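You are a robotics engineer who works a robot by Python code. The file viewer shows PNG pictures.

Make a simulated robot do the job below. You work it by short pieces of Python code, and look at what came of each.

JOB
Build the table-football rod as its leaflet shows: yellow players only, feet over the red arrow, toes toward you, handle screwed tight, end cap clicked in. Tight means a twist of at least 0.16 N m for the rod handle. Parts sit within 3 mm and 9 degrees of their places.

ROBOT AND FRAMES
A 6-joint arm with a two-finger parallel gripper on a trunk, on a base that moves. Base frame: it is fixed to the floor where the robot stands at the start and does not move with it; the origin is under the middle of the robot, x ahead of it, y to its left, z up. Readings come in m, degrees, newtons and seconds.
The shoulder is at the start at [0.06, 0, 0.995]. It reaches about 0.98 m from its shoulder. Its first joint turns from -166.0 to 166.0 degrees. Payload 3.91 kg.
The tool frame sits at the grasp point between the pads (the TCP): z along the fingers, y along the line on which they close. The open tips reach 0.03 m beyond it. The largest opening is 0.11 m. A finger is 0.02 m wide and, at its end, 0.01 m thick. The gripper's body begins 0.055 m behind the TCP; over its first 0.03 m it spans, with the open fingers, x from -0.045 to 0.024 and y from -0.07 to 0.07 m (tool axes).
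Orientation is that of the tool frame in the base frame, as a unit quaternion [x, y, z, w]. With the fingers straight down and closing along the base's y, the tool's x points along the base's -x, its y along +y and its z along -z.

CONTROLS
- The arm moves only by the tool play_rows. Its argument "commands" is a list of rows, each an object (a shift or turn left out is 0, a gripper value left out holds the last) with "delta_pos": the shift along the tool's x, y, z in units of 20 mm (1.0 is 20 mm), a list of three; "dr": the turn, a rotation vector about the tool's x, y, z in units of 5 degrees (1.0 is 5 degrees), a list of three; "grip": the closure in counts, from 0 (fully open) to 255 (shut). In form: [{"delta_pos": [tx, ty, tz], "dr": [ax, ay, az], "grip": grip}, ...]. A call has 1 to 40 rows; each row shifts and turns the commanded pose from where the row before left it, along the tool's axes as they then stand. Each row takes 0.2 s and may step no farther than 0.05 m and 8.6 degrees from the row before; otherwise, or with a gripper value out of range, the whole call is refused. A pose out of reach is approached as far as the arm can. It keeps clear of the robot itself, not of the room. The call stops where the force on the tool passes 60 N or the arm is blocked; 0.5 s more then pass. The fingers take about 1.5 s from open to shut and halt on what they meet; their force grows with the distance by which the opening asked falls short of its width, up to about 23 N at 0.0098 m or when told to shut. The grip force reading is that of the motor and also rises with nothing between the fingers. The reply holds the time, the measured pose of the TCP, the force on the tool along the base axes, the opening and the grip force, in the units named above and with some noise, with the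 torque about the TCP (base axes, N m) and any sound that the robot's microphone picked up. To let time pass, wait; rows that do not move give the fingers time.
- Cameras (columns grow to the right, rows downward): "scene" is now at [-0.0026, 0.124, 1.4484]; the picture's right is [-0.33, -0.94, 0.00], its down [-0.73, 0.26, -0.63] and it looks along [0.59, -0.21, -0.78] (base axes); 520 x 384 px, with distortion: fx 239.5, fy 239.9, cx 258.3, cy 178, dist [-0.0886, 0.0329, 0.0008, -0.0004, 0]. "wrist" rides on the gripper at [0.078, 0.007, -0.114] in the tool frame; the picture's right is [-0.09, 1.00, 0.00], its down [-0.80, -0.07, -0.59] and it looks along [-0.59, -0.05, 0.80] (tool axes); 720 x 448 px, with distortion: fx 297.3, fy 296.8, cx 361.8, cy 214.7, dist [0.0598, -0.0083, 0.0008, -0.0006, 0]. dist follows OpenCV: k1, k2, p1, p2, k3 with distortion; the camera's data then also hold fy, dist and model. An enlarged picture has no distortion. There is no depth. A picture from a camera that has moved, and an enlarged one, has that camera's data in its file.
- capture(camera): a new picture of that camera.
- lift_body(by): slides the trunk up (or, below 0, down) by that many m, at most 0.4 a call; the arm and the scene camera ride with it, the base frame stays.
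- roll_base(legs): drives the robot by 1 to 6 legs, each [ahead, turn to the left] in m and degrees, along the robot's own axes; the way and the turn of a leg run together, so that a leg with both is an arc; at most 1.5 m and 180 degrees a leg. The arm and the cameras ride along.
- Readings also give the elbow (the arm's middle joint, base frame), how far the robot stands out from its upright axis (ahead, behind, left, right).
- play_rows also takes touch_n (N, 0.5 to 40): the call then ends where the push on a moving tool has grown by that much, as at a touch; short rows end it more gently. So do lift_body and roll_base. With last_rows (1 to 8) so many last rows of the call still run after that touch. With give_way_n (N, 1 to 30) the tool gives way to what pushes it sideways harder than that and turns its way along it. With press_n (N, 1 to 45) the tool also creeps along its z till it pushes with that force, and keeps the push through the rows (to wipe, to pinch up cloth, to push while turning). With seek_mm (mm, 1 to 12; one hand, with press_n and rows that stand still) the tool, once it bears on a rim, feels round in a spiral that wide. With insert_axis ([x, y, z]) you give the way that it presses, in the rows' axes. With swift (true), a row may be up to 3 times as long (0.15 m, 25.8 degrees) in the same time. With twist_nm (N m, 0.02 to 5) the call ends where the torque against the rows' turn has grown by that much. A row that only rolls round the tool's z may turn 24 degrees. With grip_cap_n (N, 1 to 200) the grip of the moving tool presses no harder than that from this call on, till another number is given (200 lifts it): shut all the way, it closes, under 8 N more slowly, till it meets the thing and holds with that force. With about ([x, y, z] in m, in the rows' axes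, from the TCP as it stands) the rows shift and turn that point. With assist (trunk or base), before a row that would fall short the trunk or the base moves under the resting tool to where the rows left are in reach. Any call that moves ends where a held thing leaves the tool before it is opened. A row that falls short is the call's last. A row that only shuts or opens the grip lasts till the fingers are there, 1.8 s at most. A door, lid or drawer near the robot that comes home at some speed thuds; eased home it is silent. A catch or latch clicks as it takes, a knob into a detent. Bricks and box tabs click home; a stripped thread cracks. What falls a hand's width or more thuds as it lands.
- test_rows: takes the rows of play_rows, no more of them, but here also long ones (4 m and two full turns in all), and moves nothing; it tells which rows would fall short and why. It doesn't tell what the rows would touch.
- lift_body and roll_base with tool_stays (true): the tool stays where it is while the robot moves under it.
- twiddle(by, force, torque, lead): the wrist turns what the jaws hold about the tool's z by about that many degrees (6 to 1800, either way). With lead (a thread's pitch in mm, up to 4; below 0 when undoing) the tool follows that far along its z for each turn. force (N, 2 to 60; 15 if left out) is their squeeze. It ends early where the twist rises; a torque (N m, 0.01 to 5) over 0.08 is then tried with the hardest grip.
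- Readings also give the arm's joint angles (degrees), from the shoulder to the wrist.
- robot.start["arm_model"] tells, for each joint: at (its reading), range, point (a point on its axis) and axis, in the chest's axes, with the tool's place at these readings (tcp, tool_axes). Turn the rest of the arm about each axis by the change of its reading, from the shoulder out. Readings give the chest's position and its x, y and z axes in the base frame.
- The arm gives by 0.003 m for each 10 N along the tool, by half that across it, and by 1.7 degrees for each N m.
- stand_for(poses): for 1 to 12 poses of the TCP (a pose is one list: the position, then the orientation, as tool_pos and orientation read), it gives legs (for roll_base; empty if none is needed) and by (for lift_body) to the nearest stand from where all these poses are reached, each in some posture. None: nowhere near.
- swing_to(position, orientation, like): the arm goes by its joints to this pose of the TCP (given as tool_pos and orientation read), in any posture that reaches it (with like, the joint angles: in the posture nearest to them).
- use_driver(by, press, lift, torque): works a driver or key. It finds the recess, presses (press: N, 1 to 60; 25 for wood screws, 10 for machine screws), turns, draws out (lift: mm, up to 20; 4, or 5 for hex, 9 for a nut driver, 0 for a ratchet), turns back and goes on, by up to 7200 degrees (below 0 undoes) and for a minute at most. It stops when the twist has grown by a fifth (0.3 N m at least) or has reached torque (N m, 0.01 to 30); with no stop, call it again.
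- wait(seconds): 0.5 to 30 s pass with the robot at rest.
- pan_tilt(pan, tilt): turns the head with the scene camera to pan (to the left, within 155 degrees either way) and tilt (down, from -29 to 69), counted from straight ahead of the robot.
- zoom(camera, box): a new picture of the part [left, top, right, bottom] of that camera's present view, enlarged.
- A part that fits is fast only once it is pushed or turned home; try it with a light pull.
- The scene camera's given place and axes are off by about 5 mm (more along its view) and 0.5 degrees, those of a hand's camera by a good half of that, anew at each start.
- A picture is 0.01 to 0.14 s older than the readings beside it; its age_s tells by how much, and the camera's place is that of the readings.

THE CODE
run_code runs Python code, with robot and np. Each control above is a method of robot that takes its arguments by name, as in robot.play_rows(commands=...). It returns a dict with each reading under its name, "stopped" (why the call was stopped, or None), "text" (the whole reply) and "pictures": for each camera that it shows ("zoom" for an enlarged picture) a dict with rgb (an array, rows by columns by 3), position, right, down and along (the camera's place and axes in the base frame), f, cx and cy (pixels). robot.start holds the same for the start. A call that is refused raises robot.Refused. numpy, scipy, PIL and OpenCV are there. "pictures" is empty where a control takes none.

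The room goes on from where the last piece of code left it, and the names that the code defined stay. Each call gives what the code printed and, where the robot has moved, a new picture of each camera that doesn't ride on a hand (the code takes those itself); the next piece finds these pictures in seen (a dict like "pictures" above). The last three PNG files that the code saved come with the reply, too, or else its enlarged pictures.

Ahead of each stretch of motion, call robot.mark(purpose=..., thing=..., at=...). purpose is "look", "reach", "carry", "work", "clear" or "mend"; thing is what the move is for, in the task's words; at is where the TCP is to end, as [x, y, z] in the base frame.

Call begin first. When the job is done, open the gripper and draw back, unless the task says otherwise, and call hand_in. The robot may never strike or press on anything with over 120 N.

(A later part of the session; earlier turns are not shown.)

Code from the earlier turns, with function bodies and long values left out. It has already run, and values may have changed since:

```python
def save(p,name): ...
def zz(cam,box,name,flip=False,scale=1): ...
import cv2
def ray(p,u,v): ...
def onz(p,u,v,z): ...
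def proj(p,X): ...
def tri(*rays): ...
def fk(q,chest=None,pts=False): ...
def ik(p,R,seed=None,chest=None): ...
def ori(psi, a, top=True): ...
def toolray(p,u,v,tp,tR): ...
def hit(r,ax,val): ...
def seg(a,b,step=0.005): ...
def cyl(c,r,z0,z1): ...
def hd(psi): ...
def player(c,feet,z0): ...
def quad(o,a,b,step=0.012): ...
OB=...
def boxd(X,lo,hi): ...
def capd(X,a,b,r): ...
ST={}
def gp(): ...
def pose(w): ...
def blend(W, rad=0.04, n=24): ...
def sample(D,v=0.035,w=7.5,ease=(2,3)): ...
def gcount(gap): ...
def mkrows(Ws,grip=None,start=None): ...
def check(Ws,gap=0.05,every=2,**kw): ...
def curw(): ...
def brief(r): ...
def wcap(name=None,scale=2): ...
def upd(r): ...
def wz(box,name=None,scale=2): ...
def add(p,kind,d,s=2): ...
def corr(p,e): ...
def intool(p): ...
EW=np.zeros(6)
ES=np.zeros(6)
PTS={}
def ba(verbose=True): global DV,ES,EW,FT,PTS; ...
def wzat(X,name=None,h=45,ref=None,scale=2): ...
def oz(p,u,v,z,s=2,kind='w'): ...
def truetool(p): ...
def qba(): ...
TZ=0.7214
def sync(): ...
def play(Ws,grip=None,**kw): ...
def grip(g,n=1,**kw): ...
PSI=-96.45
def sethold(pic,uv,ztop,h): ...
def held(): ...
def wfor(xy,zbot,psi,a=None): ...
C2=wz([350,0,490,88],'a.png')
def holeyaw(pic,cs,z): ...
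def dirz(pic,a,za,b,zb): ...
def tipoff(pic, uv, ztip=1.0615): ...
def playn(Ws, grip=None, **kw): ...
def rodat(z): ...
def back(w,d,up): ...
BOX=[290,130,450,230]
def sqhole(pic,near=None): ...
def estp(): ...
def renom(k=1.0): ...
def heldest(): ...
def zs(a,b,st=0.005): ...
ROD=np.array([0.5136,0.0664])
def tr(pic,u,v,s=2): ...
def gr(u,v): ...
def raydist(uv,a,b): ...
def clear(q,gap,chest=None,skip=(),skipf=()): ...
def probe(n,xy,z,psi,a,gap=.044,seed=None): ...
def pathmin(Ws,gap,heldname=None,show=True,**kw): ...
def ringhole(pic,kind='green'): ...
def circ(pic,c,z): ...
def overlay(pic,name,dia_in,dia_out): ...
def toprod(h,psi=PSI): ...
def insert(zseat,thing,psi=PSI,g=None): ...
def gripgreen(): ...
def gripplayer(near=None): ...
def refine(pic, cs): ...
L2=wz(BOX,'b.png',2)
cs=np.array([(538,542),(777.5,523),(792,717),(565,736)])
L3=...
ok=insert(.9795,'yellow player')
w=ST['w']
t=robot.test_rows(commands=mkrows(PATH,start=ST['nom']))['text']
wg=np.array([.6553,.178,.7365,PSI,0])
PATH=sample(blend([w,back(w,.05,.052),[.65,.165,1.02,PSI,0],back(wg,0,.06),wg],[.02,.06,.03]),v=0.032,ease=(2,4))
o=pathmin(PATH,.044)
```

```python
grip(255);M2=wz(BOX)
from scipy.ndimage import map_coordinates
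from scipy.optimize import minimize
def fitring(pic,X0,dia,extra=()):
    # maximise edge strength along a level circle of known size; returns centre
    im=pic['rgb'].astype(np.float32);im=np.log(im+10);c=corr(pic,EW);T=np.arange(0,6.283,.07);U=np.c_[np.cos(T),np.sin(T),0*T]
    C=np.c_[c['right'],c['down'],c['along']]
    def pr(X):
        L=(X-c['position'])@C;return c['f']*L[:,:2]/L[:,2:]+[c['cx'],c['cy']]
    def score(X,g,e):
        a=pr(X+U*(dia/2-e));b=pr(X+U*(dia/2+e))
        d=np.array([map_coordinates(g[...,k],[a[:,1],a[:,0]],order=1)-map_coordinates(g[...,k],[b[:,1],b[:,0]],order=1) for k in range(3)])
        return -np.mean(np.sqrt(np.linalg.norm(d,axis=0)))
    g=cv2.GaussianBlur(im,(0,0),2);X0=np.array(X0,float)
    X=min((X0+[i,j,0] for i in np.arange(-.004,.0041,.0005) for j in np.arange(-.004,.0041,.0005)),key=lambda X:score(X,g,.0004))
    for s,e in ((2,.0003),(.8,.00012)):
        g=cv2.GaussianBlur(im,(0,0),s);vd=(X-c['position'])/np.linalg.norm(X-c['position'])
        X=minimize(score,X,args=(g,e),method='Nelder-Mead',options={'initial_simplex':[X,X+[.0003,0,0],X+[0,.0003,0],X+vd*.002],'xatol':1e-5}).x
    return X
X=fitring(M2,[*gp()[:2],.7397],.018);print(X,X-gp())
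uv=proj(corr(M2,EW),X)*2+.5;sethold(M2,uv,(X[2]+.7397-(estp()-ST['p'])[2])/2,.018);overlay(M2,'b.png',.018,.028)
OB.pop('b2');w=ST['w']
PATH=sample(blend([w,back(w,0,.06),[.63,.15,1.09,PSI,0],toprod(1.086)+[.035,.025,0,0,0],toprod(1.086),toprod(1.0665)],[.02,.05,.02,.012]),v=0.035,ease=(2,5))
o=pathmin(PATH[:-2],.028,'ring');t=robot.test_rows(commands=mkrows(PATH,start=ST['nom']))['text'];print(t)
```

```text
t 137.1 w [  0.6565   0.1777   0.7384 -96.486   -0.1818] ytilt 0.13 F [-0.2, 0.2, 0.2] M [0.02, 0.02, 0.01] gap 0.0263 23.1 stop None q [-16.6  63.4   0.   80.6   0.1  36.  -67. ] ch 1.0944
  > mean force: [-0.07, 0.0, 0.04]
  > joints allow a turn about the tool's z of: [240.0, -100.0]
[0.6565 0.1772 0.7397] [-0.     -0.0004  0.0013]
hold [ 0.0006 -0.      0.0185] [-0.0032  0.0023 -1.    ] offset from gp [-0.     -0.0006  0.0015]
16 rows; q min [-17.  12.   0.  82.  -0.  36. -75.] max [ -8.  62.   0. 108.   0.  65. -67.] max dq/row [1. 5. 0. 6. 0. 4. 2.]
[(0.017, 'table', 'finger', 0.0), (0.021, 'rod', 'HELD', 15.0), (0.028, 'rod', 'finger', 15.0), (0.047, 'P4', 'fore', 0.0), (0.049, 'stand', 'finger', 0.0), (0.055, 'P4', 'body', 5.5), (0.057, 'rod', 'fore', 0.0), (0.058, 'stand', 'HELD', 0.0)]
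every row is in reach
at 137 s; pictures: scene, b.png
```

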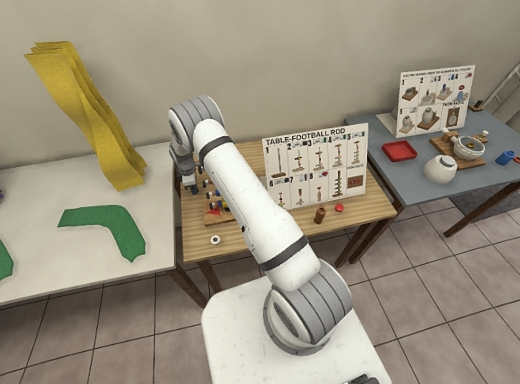

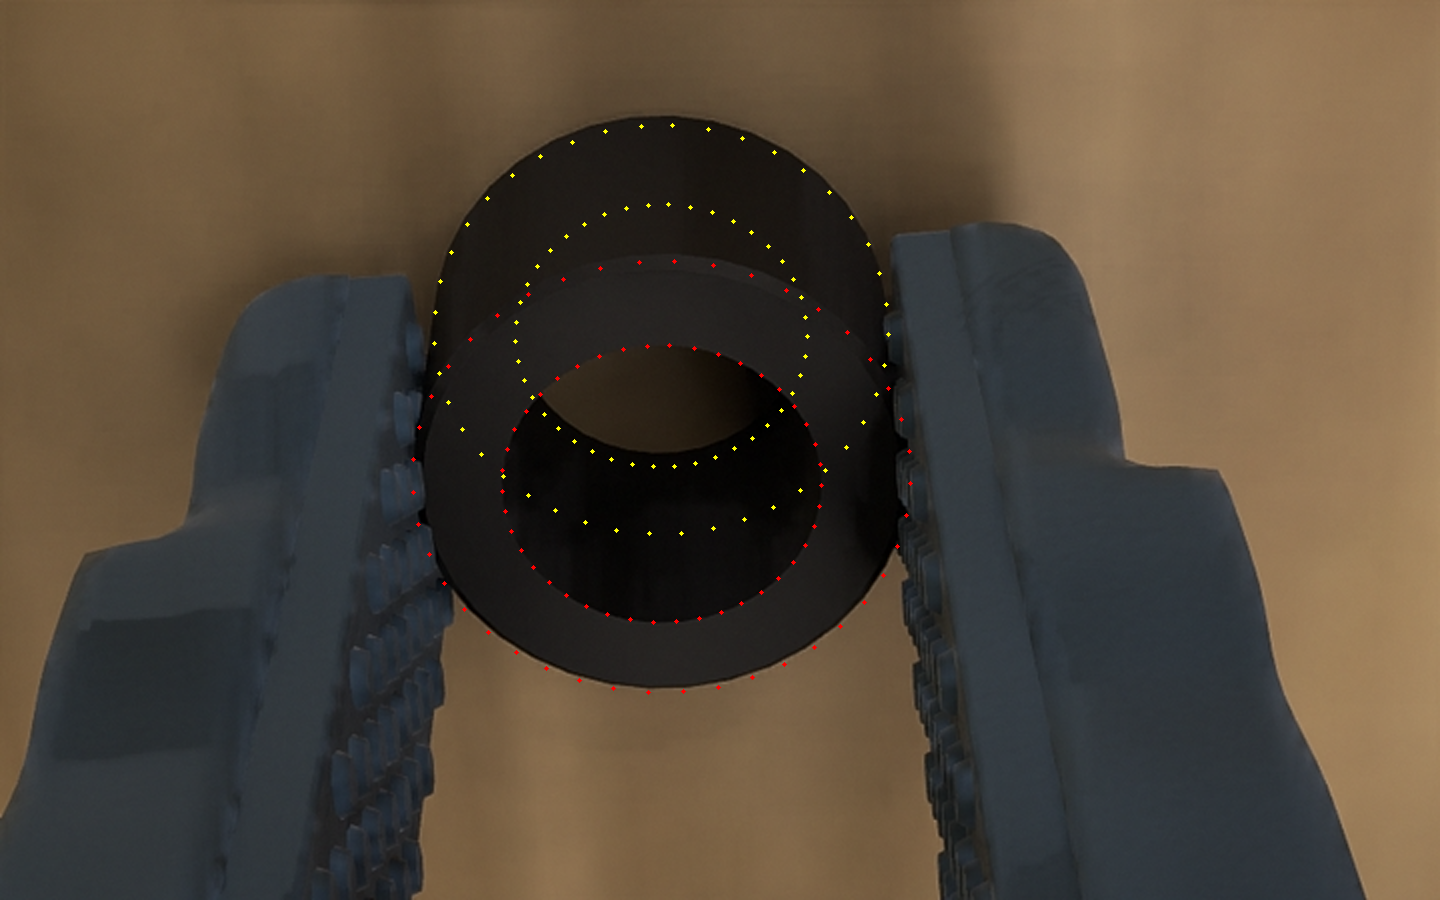

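```python
ST['h']=.020
PATH=sample(blend([w,back(w,0,.06),[.63,.15,1.09,PSI,0],toprod(1.086)+[.035,.025,0,0,0],toprod(1.086),toprod(1.0665)],[.02,.05,.02,.012]),v=0.035,ease=(2,5))
renom(.3)
robot.mark(purpose='carry',thing='black bumper',at=pose(toprod(1.0115))[0].tolist())
r=playn(PATH);b=heldest();M3=wz(BOX);overlay(M3,'c.png',.018,.028)
if r['stopped'] is None and np.linalg.norm(b[:2]-ROD)<.003 and r['finger_gap']>.025:
    renom(.7)
    r=playn([toprod(z) for z in zs(1.066,1.012)],touch_n=9);b=heldest()
    if abs(b[2]-1.012)<.003:
        robot.mark(purpose='clear',thing='black bumper',at=pose(back(ST['w'],.05,.02))[0].tolist())
        grip(gcount(.05));M4=wz(BOX,'b.png',1)
        print('top',fitring(M4,[*ROD,1.031],.028),estp()-ST['p'])
SM=zz('scene',[185,125,255,195],'a.png',False,2)
```

```text
t 141.1 w [  0.5134   0.068    1.0836 -96.529   -0.1298] ytilt 0.12 F [0.4, 0.3, -0.2] M [0.02, 0.03, 0.0] gap 0.0263 23.0 stop None q [ -8.6  12.8   0.  109.9   0.1  57.4 -75. ] ch 1.0944
  > joints allow a turn about the tool's z of: [240.0, -90.0]
  mm vs nominal: tool_pos [-1.5 -0.2 -1.3] cam [-0.2  1.1 -1.4] fk [-1.4  2.1 -1.8] rot [-0.04  0.13 -0.08]
held bottom [0.5128 0.0664 1.0649] off rod mm [-0.8  0. ] axis [-0.0001  0.0009  1.    ]
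t 143.7 w [  0.5132   0.0684   1.0296 -96.5261  -0.1527] ytilt 0.12 F [0.3, -0.1, 0.1] M [0.01, -0.02, -0.01] gap 0.0263 23.2 stop None q [ -8.6  16.9   0.  113.6   0.1  49.5 -75. ] ch 1.0944
  > joints allow a turn about the tool's z of: [240.0, -90.0]
  mm vs nominal: tool_pos [-1.   1.7  0.5] cam [-0.4  1.4 -0.9] fk [ 0.   2.2 -0.7] rot [-0.02  0.12 -0.08]
held bottom [0.5133 0.0672 1.0115] off rod mm [-0.3  0.8] axis [-0.0002  0.0005  1.    ]
t 144.5 w [  0.5142   0.0675   1.0299 -96.4542  -0.0474] ytilt -0.3 F [1.0, 1.2, 0.6] M [0.02, 0.04, 0.0] gap 0.0503 0.1 stop None q [ -8.7  16.7   0.  113.9  -0.2  49.  -74.7] ch 1.0944
  > mean force: [0.04, 0.3, -0.29]
  > joints allow a turn about the tool's z of: [240.0, -90.0]
top [0.5138 0.0659 1.0303] [-0.0005 -0.      0.0002]
at 145 s; pictures: scene, c.png, b.png, a.png
```

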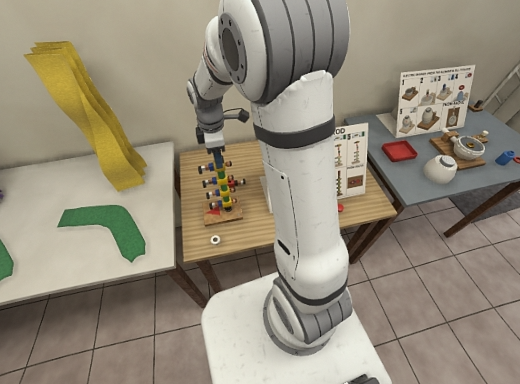

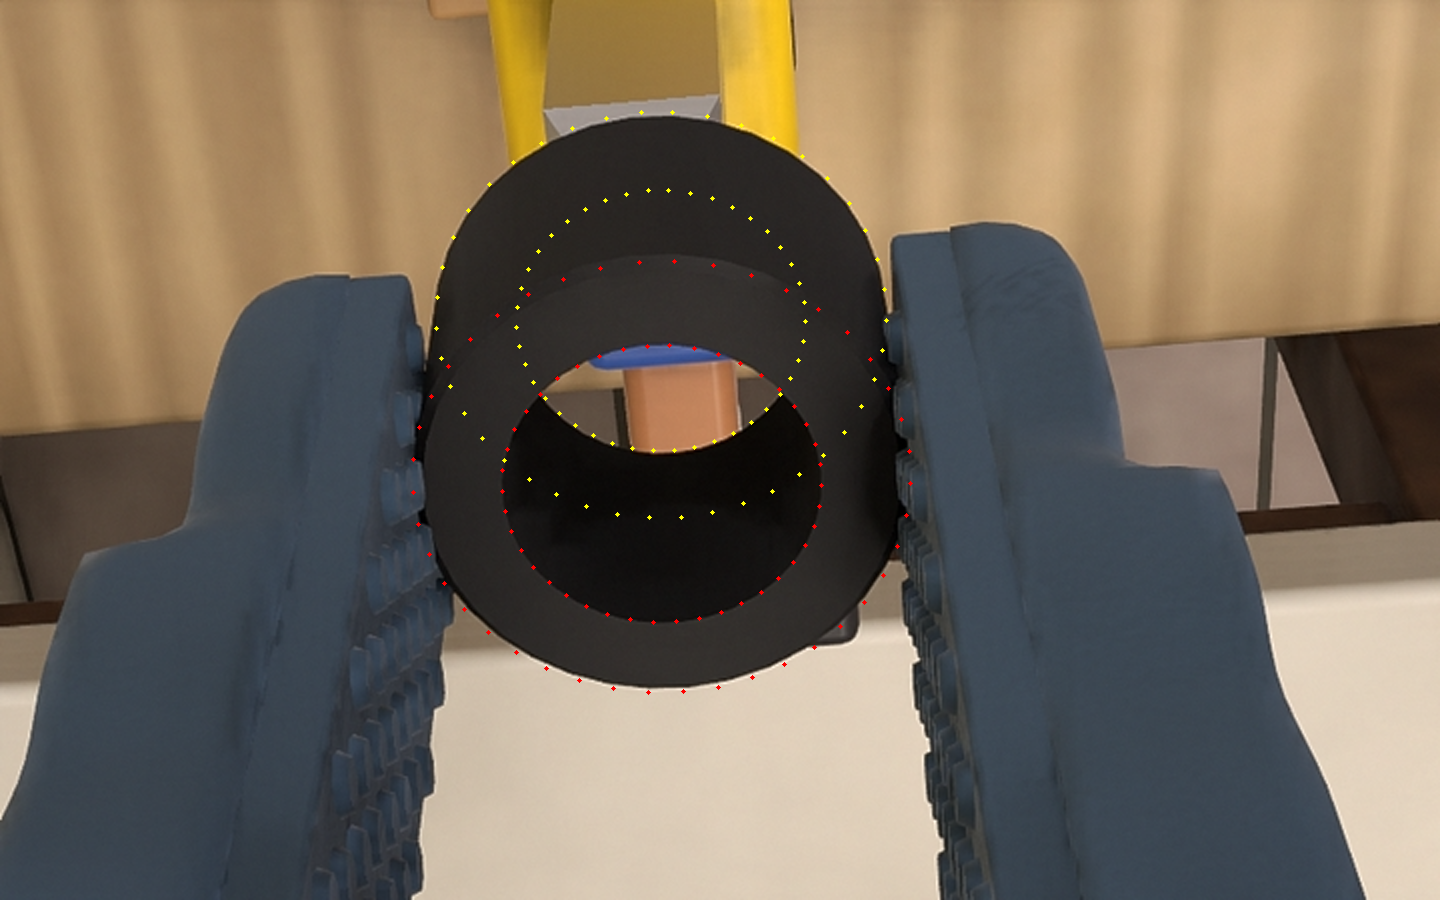

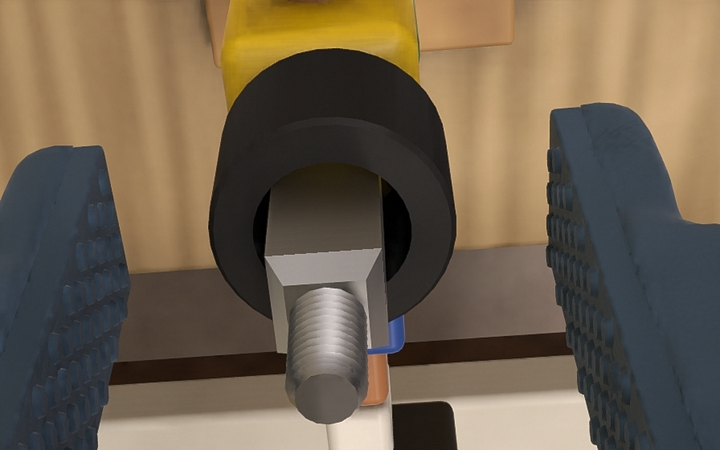

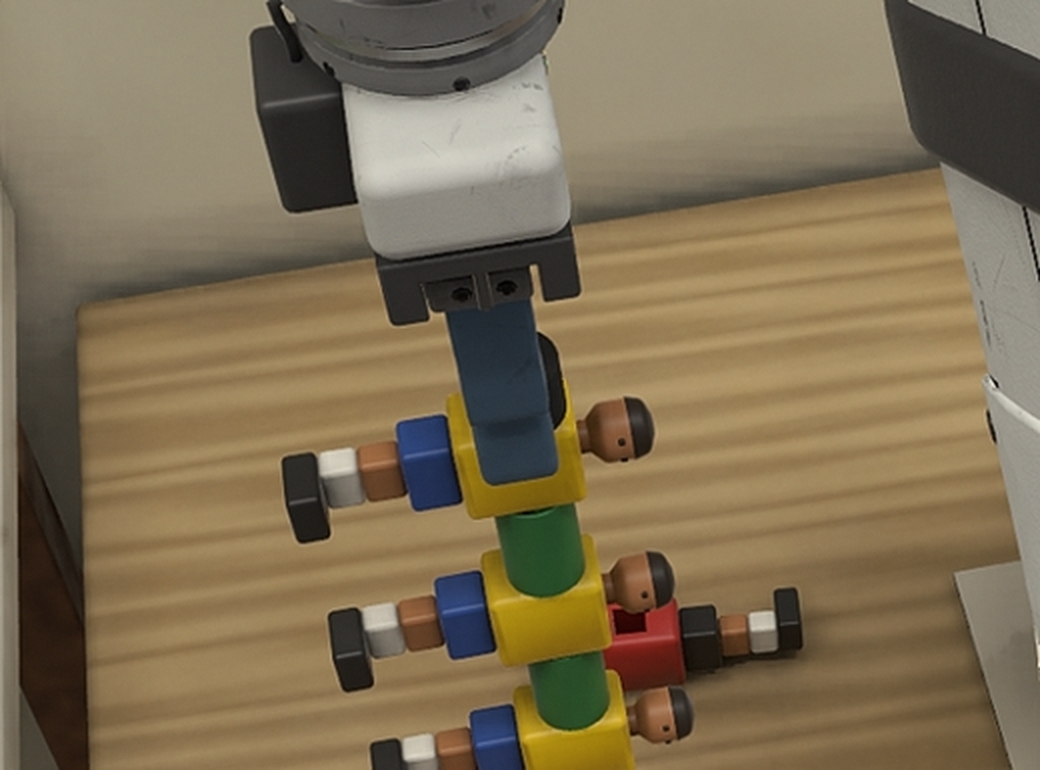

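```python
OB['B2']=cyl(ROD,.014,1.0115,1.0315);OB['wh']=cyl(PTS['wh'],.018,TZ,.7336)
w=ST['w'];wg=np.array([.405,.146,.7345,PSI,0])
PATH=sample(blend([w,back(w,.05,.022),[.405,.146,1.02,PSI,0],back(wg,0,.06),wg],[.02,.06,.03]),v=0.032,ease=(2,5))
o=pathmin(PATH,.05);t=robot.test_rows(commands=mkrows(PATH,start=ST['nom']))['text'];print(t)
if min(x[0] for x in o if x[1] not in('table','wh'))>0.008 and 'every row' in t:
    renom(.5)
    robot.mark(purpose='reach',thing='white ring',at=pose(wg)[0].tolist())
    r=playn(PATH,grip=gcount(.054));N1=wz(BOX,'c.png',1);wcap('a.png',1)
    X=fitring(N1,[*gp()[:2],.7336],.018);print(X,X-gp())
    if r['stopped'] is None and np.abs(X-gp()).max()<.004:
        grip(255);N2=wz(BOX);X=fitring(N2,[*gp()[:2],.7336],.018);print(X,X-gp())
        sethold(N2,proj(corr(N2,EW),X)*2+.5,(X[2]+.7336-(estp()-ST['p'])[2])/2,.014);overlay(N2,'b.png',.018,.035)
```

```text
18 rows; q min [-23.  10.   0. 111.  -0.   2. -74.] max [ -9.  49.   0. 134.   0.  52. -61.] max dq/row [3. 5. 0. 5. 0. 5. 3.]
[(0.004, 'table', 'finger', 17.0), (0.007, 'wh', 'finger', 15.5), (0.011, 'B2', 'finger', 0.0), (0.017, 'rod', 'finger', 0.0), (0.02, 'P4', 'finger', 0.0), (0.029, 'stand', 'finger', 17.0), (0.047, 'G3', 'finger', 0.0), (0.05, 'P2', 'body', 13.0)]
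every row is in reach
t 148.5 w [  0.4068   0.1478   0.736  -96.4289  -0.1746] ytilt 0.12 F [-0.1, -0.4, 0.3] M [0.01, 0.02, 0.0] gap 0.0535 0.0 stop None q [-23.   49.    0.  129.    1.6   2.1 -62.1] ch 1.0944
  > joints allow a turn about the tool's z of: [250.0, -140.0]
  mm vs nominal: tool_pos [1.9 1.3 1.3] cam [1.8 1.7 1.5] fk [2.5 1.8 0.6] rot [0.19 0.1  0.02]
[0.4042 0.1474 0.733 ] [-0.0026 -0.0004 -0.003 ]
t 149.3 w [  0.4068   0.1481   0.7363 -96.418   -0.1574] ytilt 0.15 F [-0.7, -0.7, 1.1] M [0.01, -0.01, -0.05] gap 0.0321 23.0 stop None q [-23.1  48.9   0.  129.    1.7   2.2 -62.2] ch 1.0944
  > mean force: [-0.27, 0.26, 0.4]
  > joints allow a turn about the tool's z of: [250.0, -140.0]
[0.4067 0.1473 0.7331] [-0.     -0.0008 -0.0032]
hold [ 0.0011 -0.      0.0227] [-0.0027  0.0027 -1.    ] offset from gp [-0.0001 -0.0011 -0.0027]
at 149 s; pictures: scene, c.png, a.png, b.png
```

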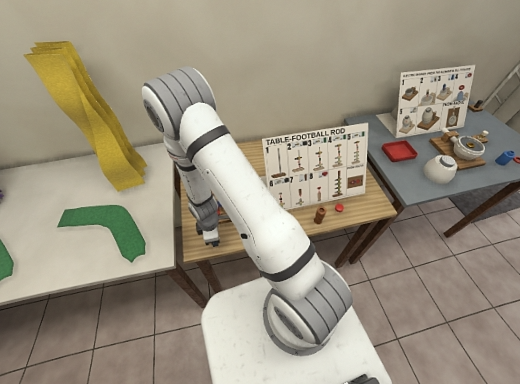

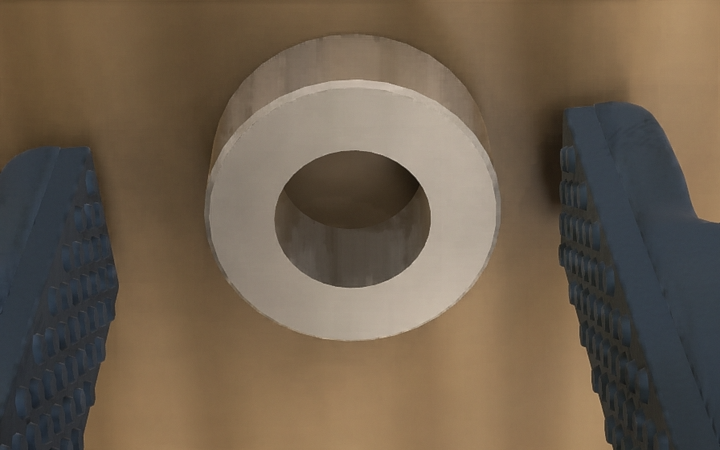

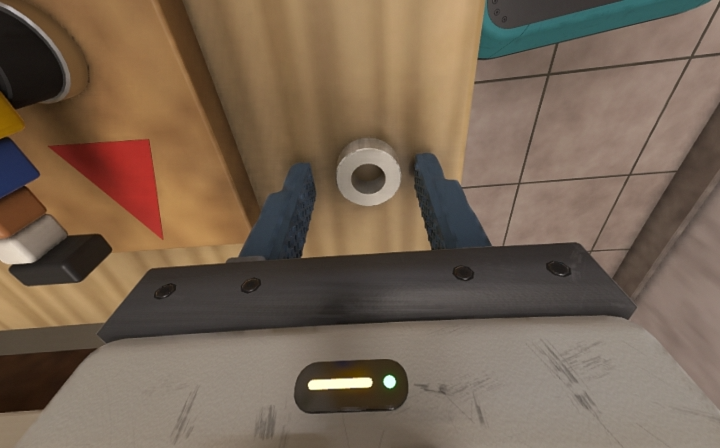

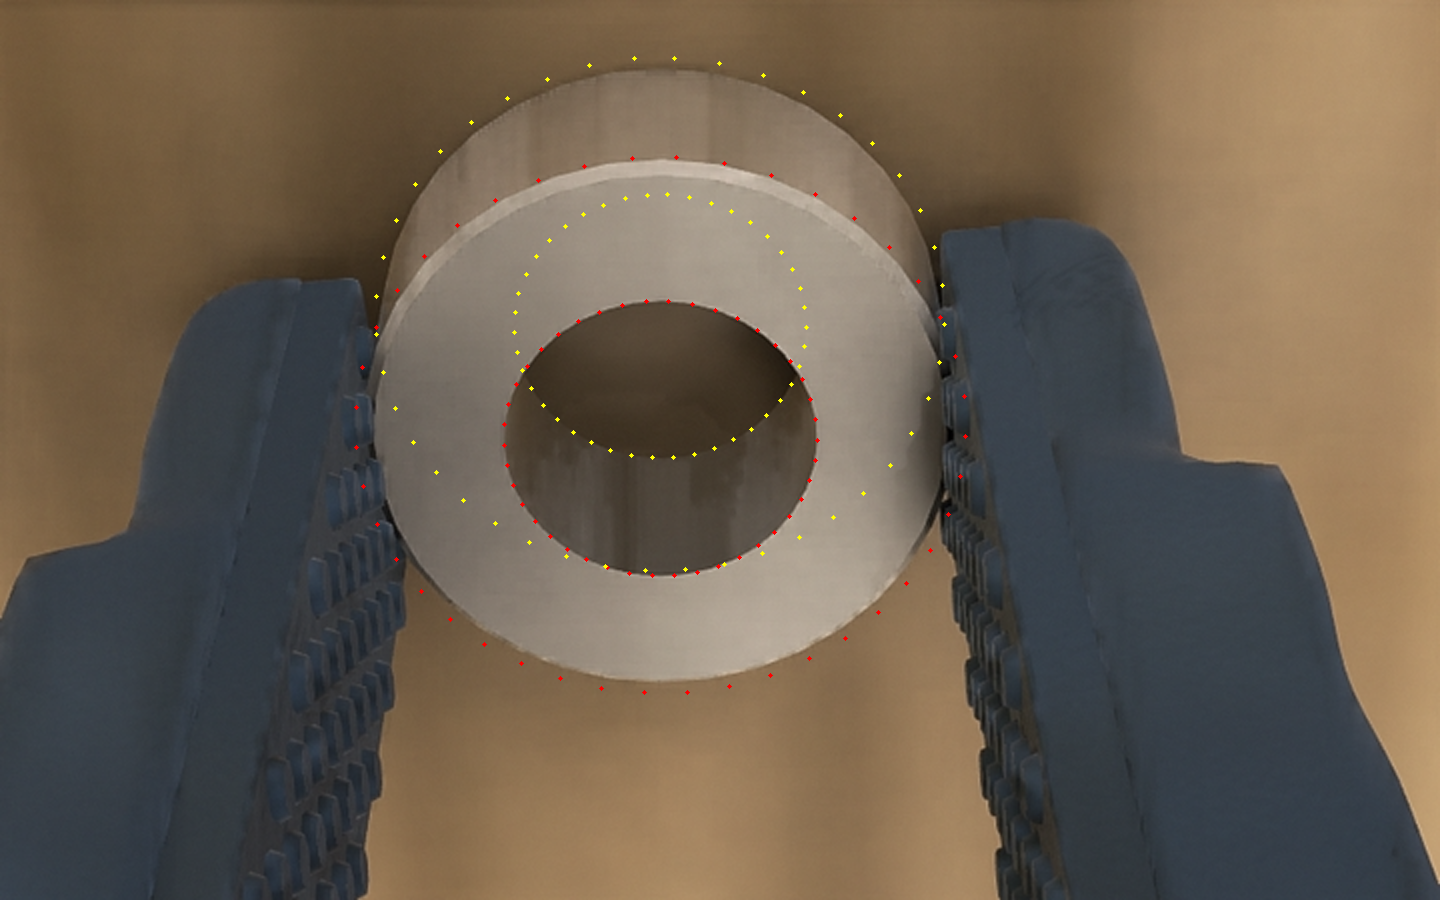

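```python
OB.pop('wh');w=ST['w']
PATH=sample(blend([w,back(w,0,.06),[.415,.135,1.09,PSI,0],toprod(1.086)+[-.035,.025,0,0,0],toprod(1.086),toprod(1.0665)],[.02,.05,.02,.012]),v=0.035,ease=(2,5))
o=pathmin(PATH[:-2],.034,'ring');t=robot.test_rows(commands=mkrows(PATH,start=ST['nom']))['text'];print(t)
def renomp(k): ST['nom']=(ST['nom'][0]+k*(estp()-ST['nom'][0]),ST['nom'][1])
if o[0][0]>.012 and 'every row' in t:
  renomp(.4)
  robot.mark(purpose='carry',thing='white ring',at=pose(toprod(1.031))[0].tolist())
  r=playn(PATH);b=heldest();M3=wz(BOX);overlay(M3,'c.png',.018,.034)
  if r['stopped'] is None and np.linalg.norm(b[:2]-ROD)<.003 and r['finger_gap']>.03:
    renom(.7)
    r=playn([toprod(z) for z in zs(1.066,1.0313)],touch_n=7);b=heldest()
    if abs(b[2]-1.0315)<.003:
        robot.mark(purpose='clear',thing='white ring',at=pose(back(ST['w'],.0,.05))[0].tolist())
        grip(gcount(.054));M4=wz(BOX,'b.png',2)
        print('top',fitring(M4,[*ROD,1.045],.018),estp()-ST['p'])
```

```text
16 rows; q min [-23.   4.   0. 109.  -0.   3. -75.] max [ -9.  47.   0. 133.   0.  60. -61.] max dq/row [4. 5. 0. 4. 0. 6. 4.]
[(0.015, 'table', 'finger', 0.0), (0.021, 'rod', 'HELD', 15.0), (0.028, 'rod', 'finger', 15.0), (0.04, 'stand', 'finger', 0.0), (0.045, 'P4', 'body', 5.5), (0.048, 'P3', 'body', 3.0), (0.05, 'P2', 'body', 0.0), (0.051, 'B2', 'HELD', 15.0)]
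every row is in reach
t 153.4 w [  0.5119   0.0679   1.0843 -96.4037  -0.1048] ytilt 0.13 F [-0.5, -0.6, 0.8] M [-0.01, 0.02, -0.03] gap 0.032 23.3 stop None q [ -8.6  12.8   0.  109.9   0.   57.4 -75. ] ch 1.0944
  > joints allow a turn about the tool's z of: [240.0, -90.0]
  mm vs nominal: tool_pos [-2.   0.8 -0.2] cam [-1.7  0.4  1.1] fk [-1.5  1.2  0. ] rot [-0.04  0.13  0.05]
held bottom [0.512  0.0662 1.0667] off rod mm [-1.6 -0.2] axis [-0.0003  0.001   1.    ]
t 155.2 w [  0.5137   0.0679   1.0473 -96.4703   0.0179] ytilt 0.12 F [-0.9, -0.6, 0.5] M [0.02, -0.01, -0.02] gap 0.032 22.9 stop None q [ -8.7  15.5   0.  112.4   0.   52.2 -74.9] ch 1.0944
  > joints allow a turn about the tool's z of: [240.0, -90.0]
  mm vs nominal: tool_pos [-0.2  3.4  0.5] cam [ 0.1  0.5 -0.7] fk [-0.2  2.1 -0.5] rot [-0.16  0.14 -0.02]
held bottom [0.5137 0.0673 1.0309] off rod mm [0.1 0.9] axis [-0.0002  0.0031  1.    ]
t 156.4 w [  0.5137   0.0678   1.0471 -96.4757   0.0053] ytilt 0.13 F [0.6, -0.2, -0.6] M [0.0, -0.04, -0.02] gap 0.0541 0.0 stop None q [ -8.7  15.6   0.  112.3   0.1  52.2 -74.9] ch 1.0944
  > mean force: [0.07, -0.43, 0.09]
  > joints allow a turn about the tool's z of: [240.0, -90.0]
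top [0.5137 0.067  1.0432] [0.0002 0.0008 0.0004]
at 156 s; pictures: scene, c.png, b.png
```

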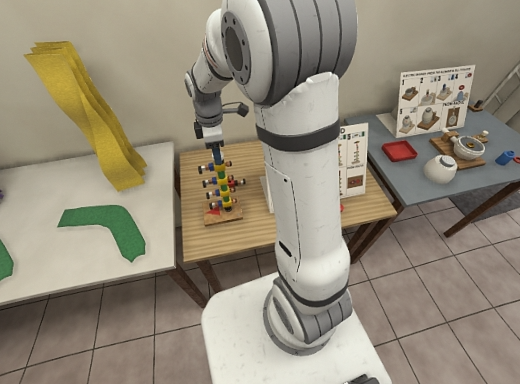

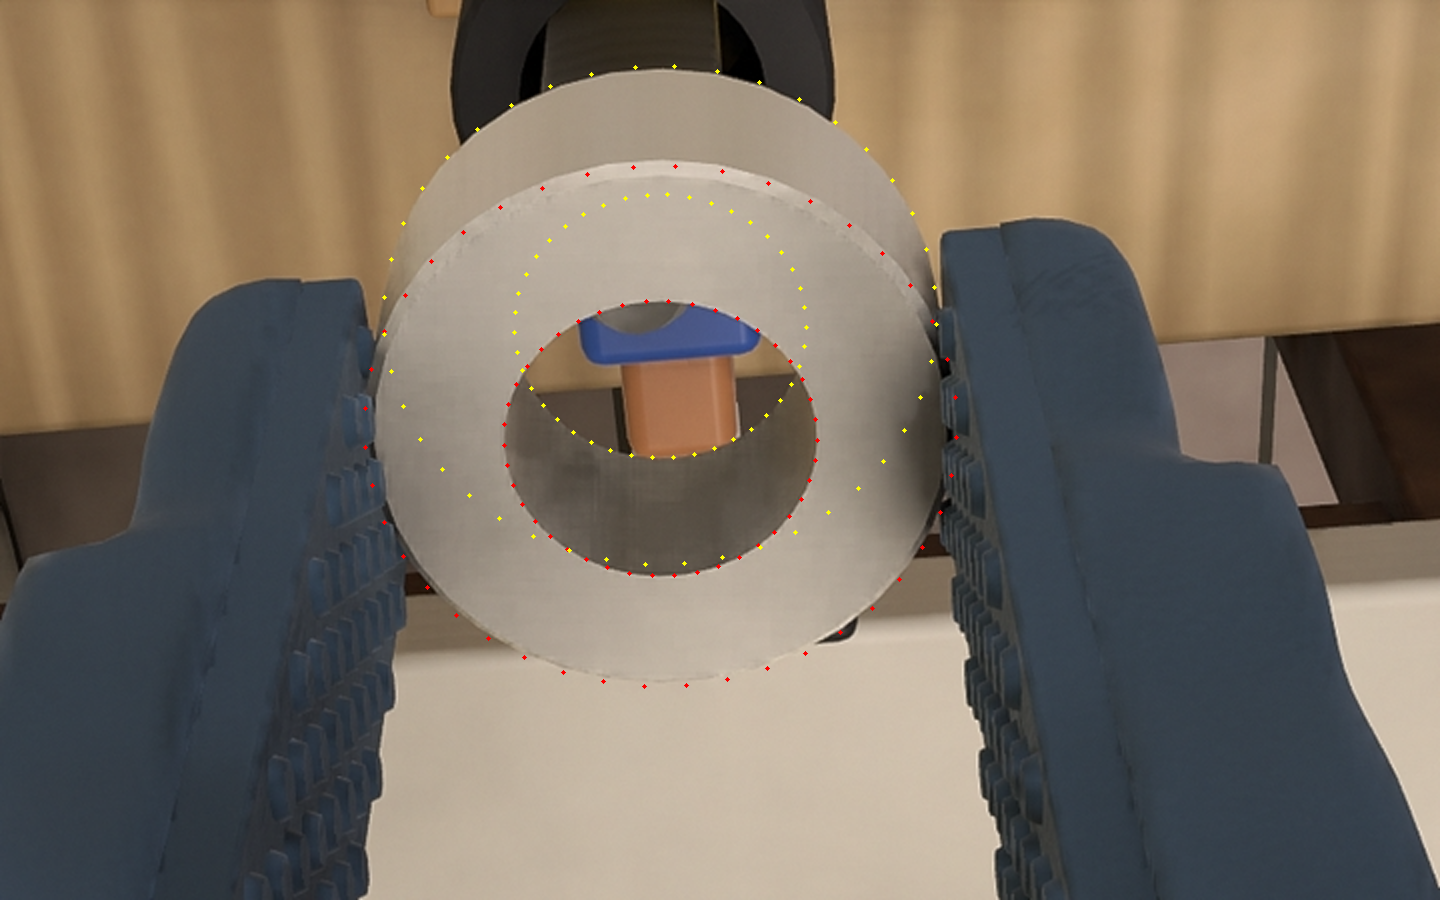

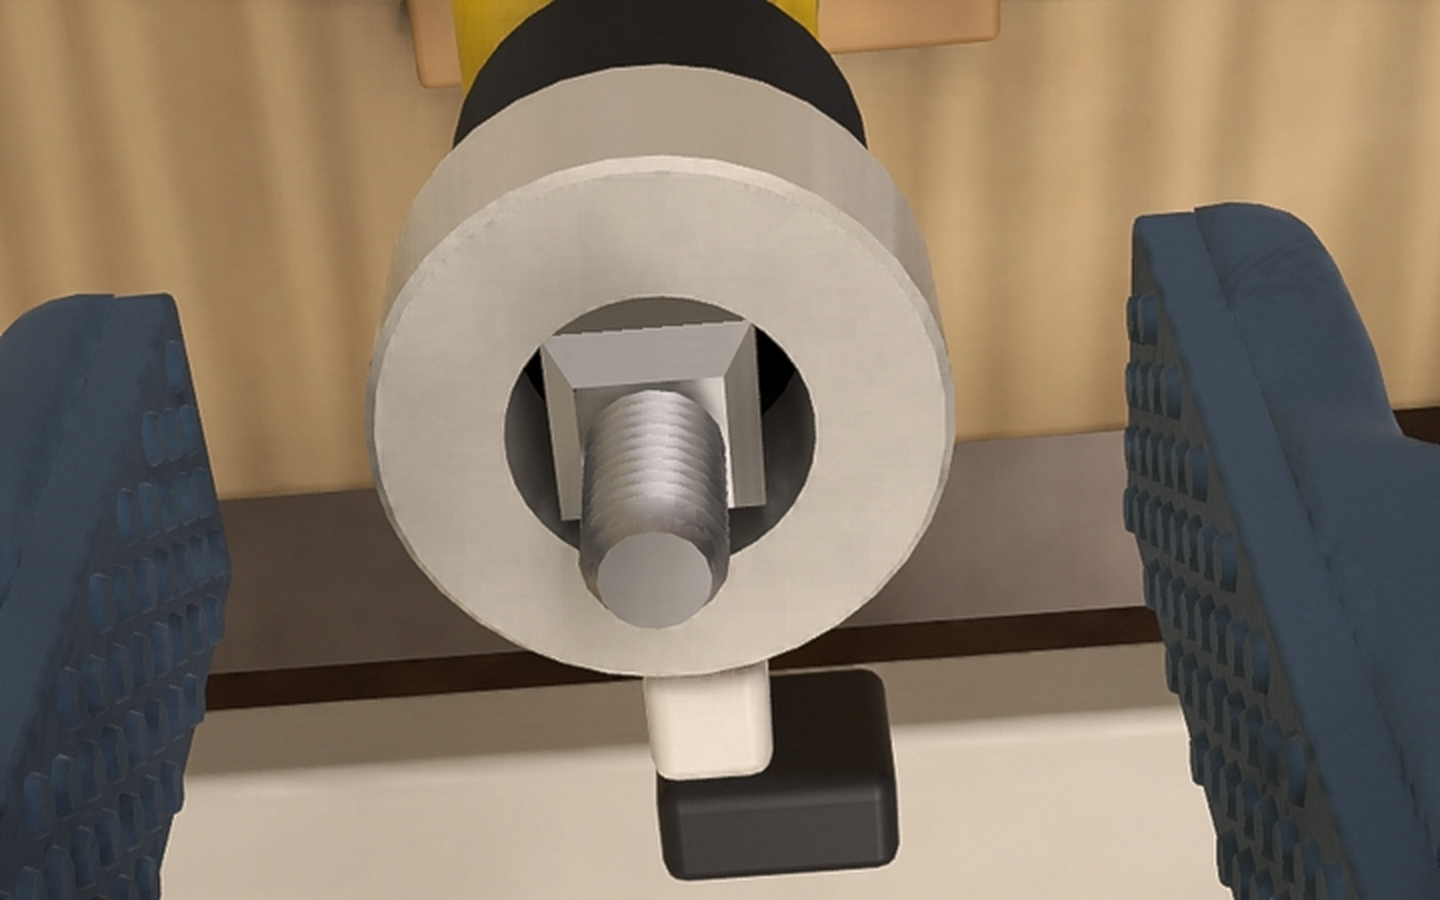

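```python
hx=PTS['hnd']
def prof(pic,uv,s,kind,c):
    o,d=ray(corr(pic,EW if kind=='w' else ES),uv[0]/s,uv[1]/s);e=np.array([0,0,1.]);n=np.cross(d,e);n/=np.linalg.norm(n)
    X,_=tri((o,d),(c,e));return round((c-o)@n,4),round(X[2],4)
for uv in [(790,340),(1007,345),(775,430),(987,440),(759,520),(961,545),(761,620),(914,635),(733,675),(921,675)]: print(uv,prof(C2,uv,2,'w',hx))
print('hole',np.linalg.norm(oz(C2,839,335,hx[2])-oz(C2,960,335,hx[2])))
print('cap',[prof(C2,uv,2,'w',PTS['cap']) for uv in [(536,150),(720,150)]])
OB['WH']=cyl(ROD,.017,1.031,1.045)
w=ST['w'];wg=np.array([*hx[:2],.772,PSI,0]);wh=back(wg,0,.058)
PATH=sample(blend([w,back(w,.0,.05),[.42,-.02,1.09,PSI,0],[*hx[:2],.93,PSI,0],wh],[.02,.05,.05]),v=0.032,ease=(2,3))
o=pathmin(PATH,.054);t=robot.test_rows(commands=mkrows(PATH,start=ST['nom']))['text'];print(t)
```

```text
(790, 340) (np.float64(0.017), np.float64(0.7958))
(1007, 345) (np.float64(-0.0164), np.float64(0.8009))
(775, 430) (np.float64(0.0169), np.float64(0.7768))
(987, 440) (np.float64(-0.0172), np.float64(0.7813))
(759, 520) (np.float64(0.0169), np.float64(0.7563))
(961, 545) (np.float64(-0.0175), np.float64(0.7576))
(761, 620) (np.float64(0.0135), np.float64(0.732))
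(914, 635) (np.float64(-0.0135), np.float64(0.7341))
(733, 675) (np.float64(0.0167), np.float64(0.717))
(921, 675) (np.float64(-0.0165), np.float64(0.7245))
hole 0.01874054762169668
cap [(np.float64(0.0171), np.float64(0.7349)), (np.float64(-0.0165), np.float64(0.7364))]
20 rows; q min [  -8.    0.    0.  110.   -0.   15. -124.] max [ 41.  34.   0. 133.   0.  59. -75.] max dq/row [4. 5. 0. 4. 0. 5. 4.]
[(0.011, 'WH', 'finger', 0.0), (0.019, 'rod', 'finger', 0.0), (0.021, 'B2', 'finger', 0.0), (0.022, 'handle', 'finger', 19.0), (0.042, 'P4', 'finger', 0.0), (0.071, 'G3', 'finger', 0.0), (0.078, 'leaflet', 'finger', 19.0), (0.099, 'table', 'finger', 19.0)]
every row is in reach
at 156 s; pictures: scene
```

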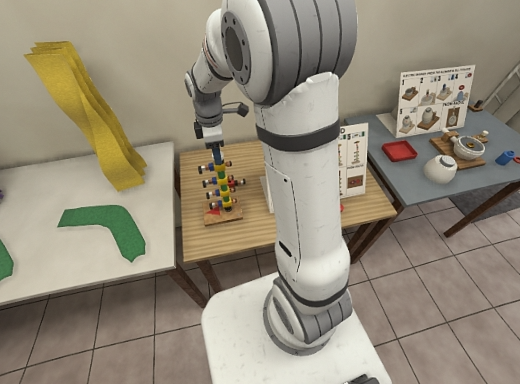

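```python
wh=back(wg,0,.045)
PATH=sample(blend([w,back(w,.0,.052),[.42,-.02,1.095,PSI,0],[*hx[:2],.93,PSI,0],wh],[.02,.05,.05]),v=0.032,ease=(2,4))
renom(.4)
robot.mark(purpose='reach',thing='rod handle',at=pose(wg)[0].tolist())
r=playn(PATH);O1=wz([280,110,460,230],'b.png',2);WO=wcap('a.png',1)
X=fitring(O1,hx,.0187);print(X,X-gp(),estp()-ST['p'])
```

```text
t 161.0 w [  0.3561  -0.2507   0.8161 -96.5507  -0.1517] ytilt 0.02 F [0.7, 0.4, -0.4] M [-0.02, 0.01, 0.03] gap 0.0541 0.1 stop None q [  40.3   36.6    0.   130.5    0.7   12.9 -124.5] ch 1.0944
  > joints allow a turn about the tool's z of: [300.0, -50.0]
  mm vs nominal: tool_pos [2.  0.8 1.1] cam [ 1.4  0.9 -0.9] fk [ 2.3  1.2 -1. ] rot [ 0.15 -0.   -0.1 ]
[ 0.3541 -0.2506  0.7991] [-0.002   0.0001 -0.017 ] [ 0.0007 -0.0009  0.0005]
at 161 s; pictures: scene, b.png, a.png
```

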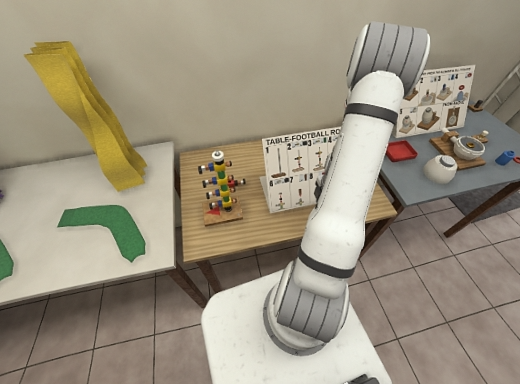

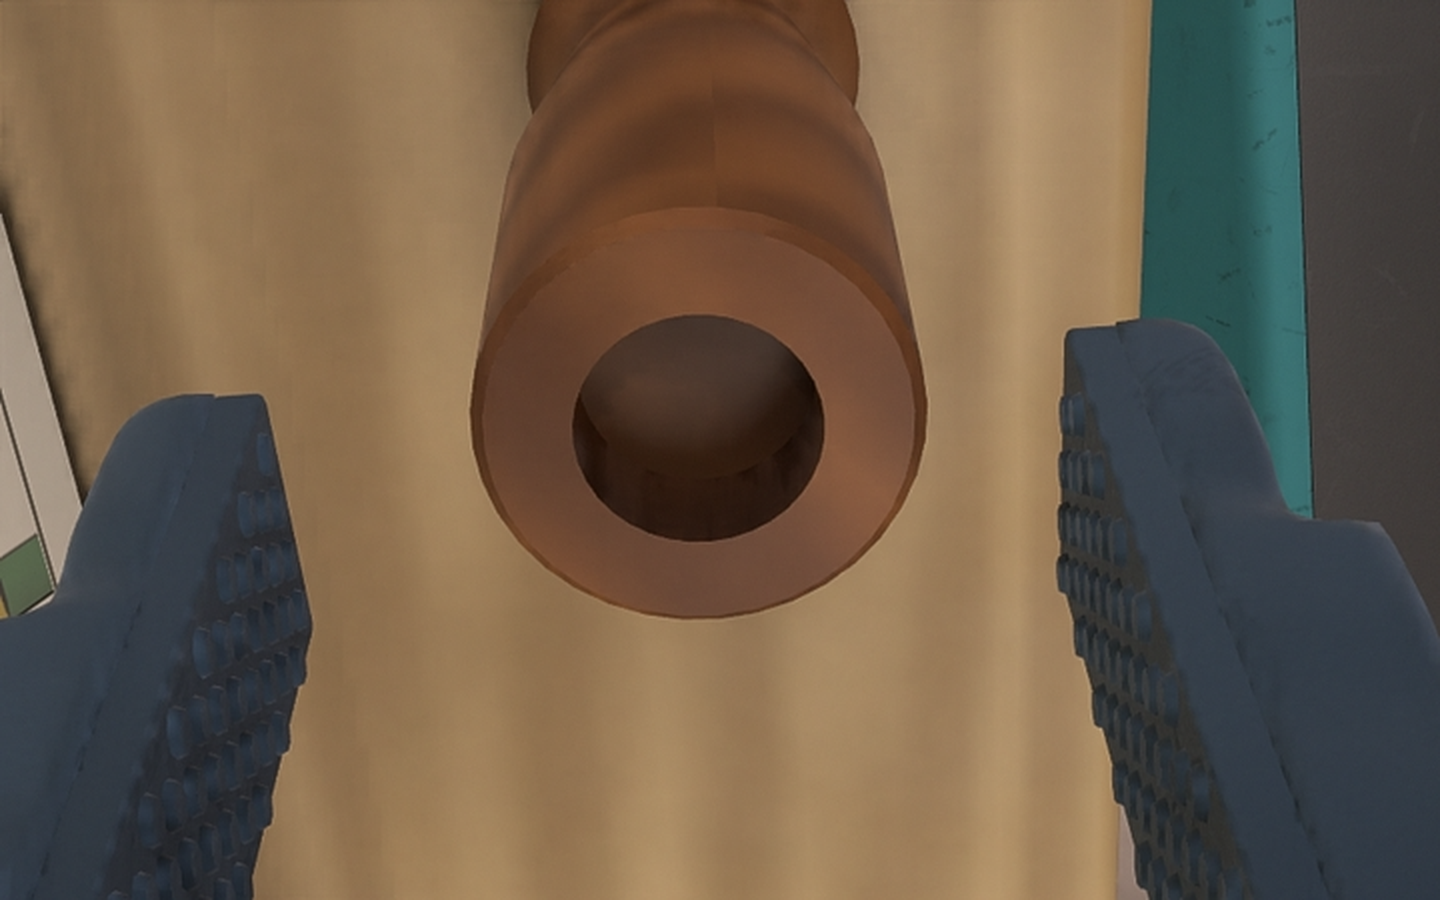

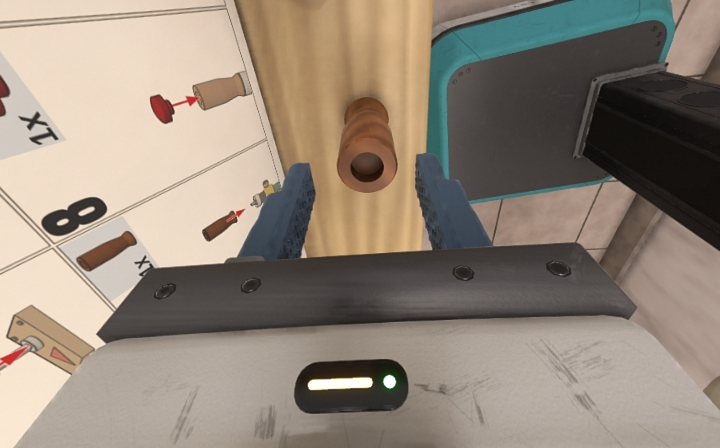

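```python
XO=X.copy()
wg=ST['w'].copy();wg[:2]+=(X-gp())[:2];wg[2]=.771
r=playn(sample(blend([ST['w'],wg]),v=0.012,ease=(1,3)),grip=gcount(.046))
O2=wz([280,145,460,265],'b.png',2)
X=fitring(O2,XO,.0187);print(X,X-gp(),estp()-ST['p'],ST['R'].T@(X-ST['p']))
SN=zz('scene',[185,140,260,228],'a.png',False,2)
```

```text
t 162.6 w [  0.3568  -0.2517   0.7716 -96.4984  -0.1869] ytilt -0.11 F [-0.4, -0.3, 0.2] M [-0.02, 0.0, -0.01] gap 0.0463 0.1 stop None q [  40.3   43.7    0.   129.3    1.2    7.  -125.1] ch 1.0944
  > joints allow a turn about the tool's z of: [300.0, -50.0]
  mm vs nominal: tool_pos [ 2.7  3.  -1.4] cam [ 4.1 -0.2  0.6] fk [ 2.7  2.4 -0.9] rot [ 0.17 -0.13 -0.05]
[ 0.3564 -0.2526  0.8009] [-0.0004 -0.0009  0.0294] [-0.0006  0.001  -0.0013] [ 0.0008  0.0002 -0.0094]
at 163 s; pictures: scene, b.png, a.png
```

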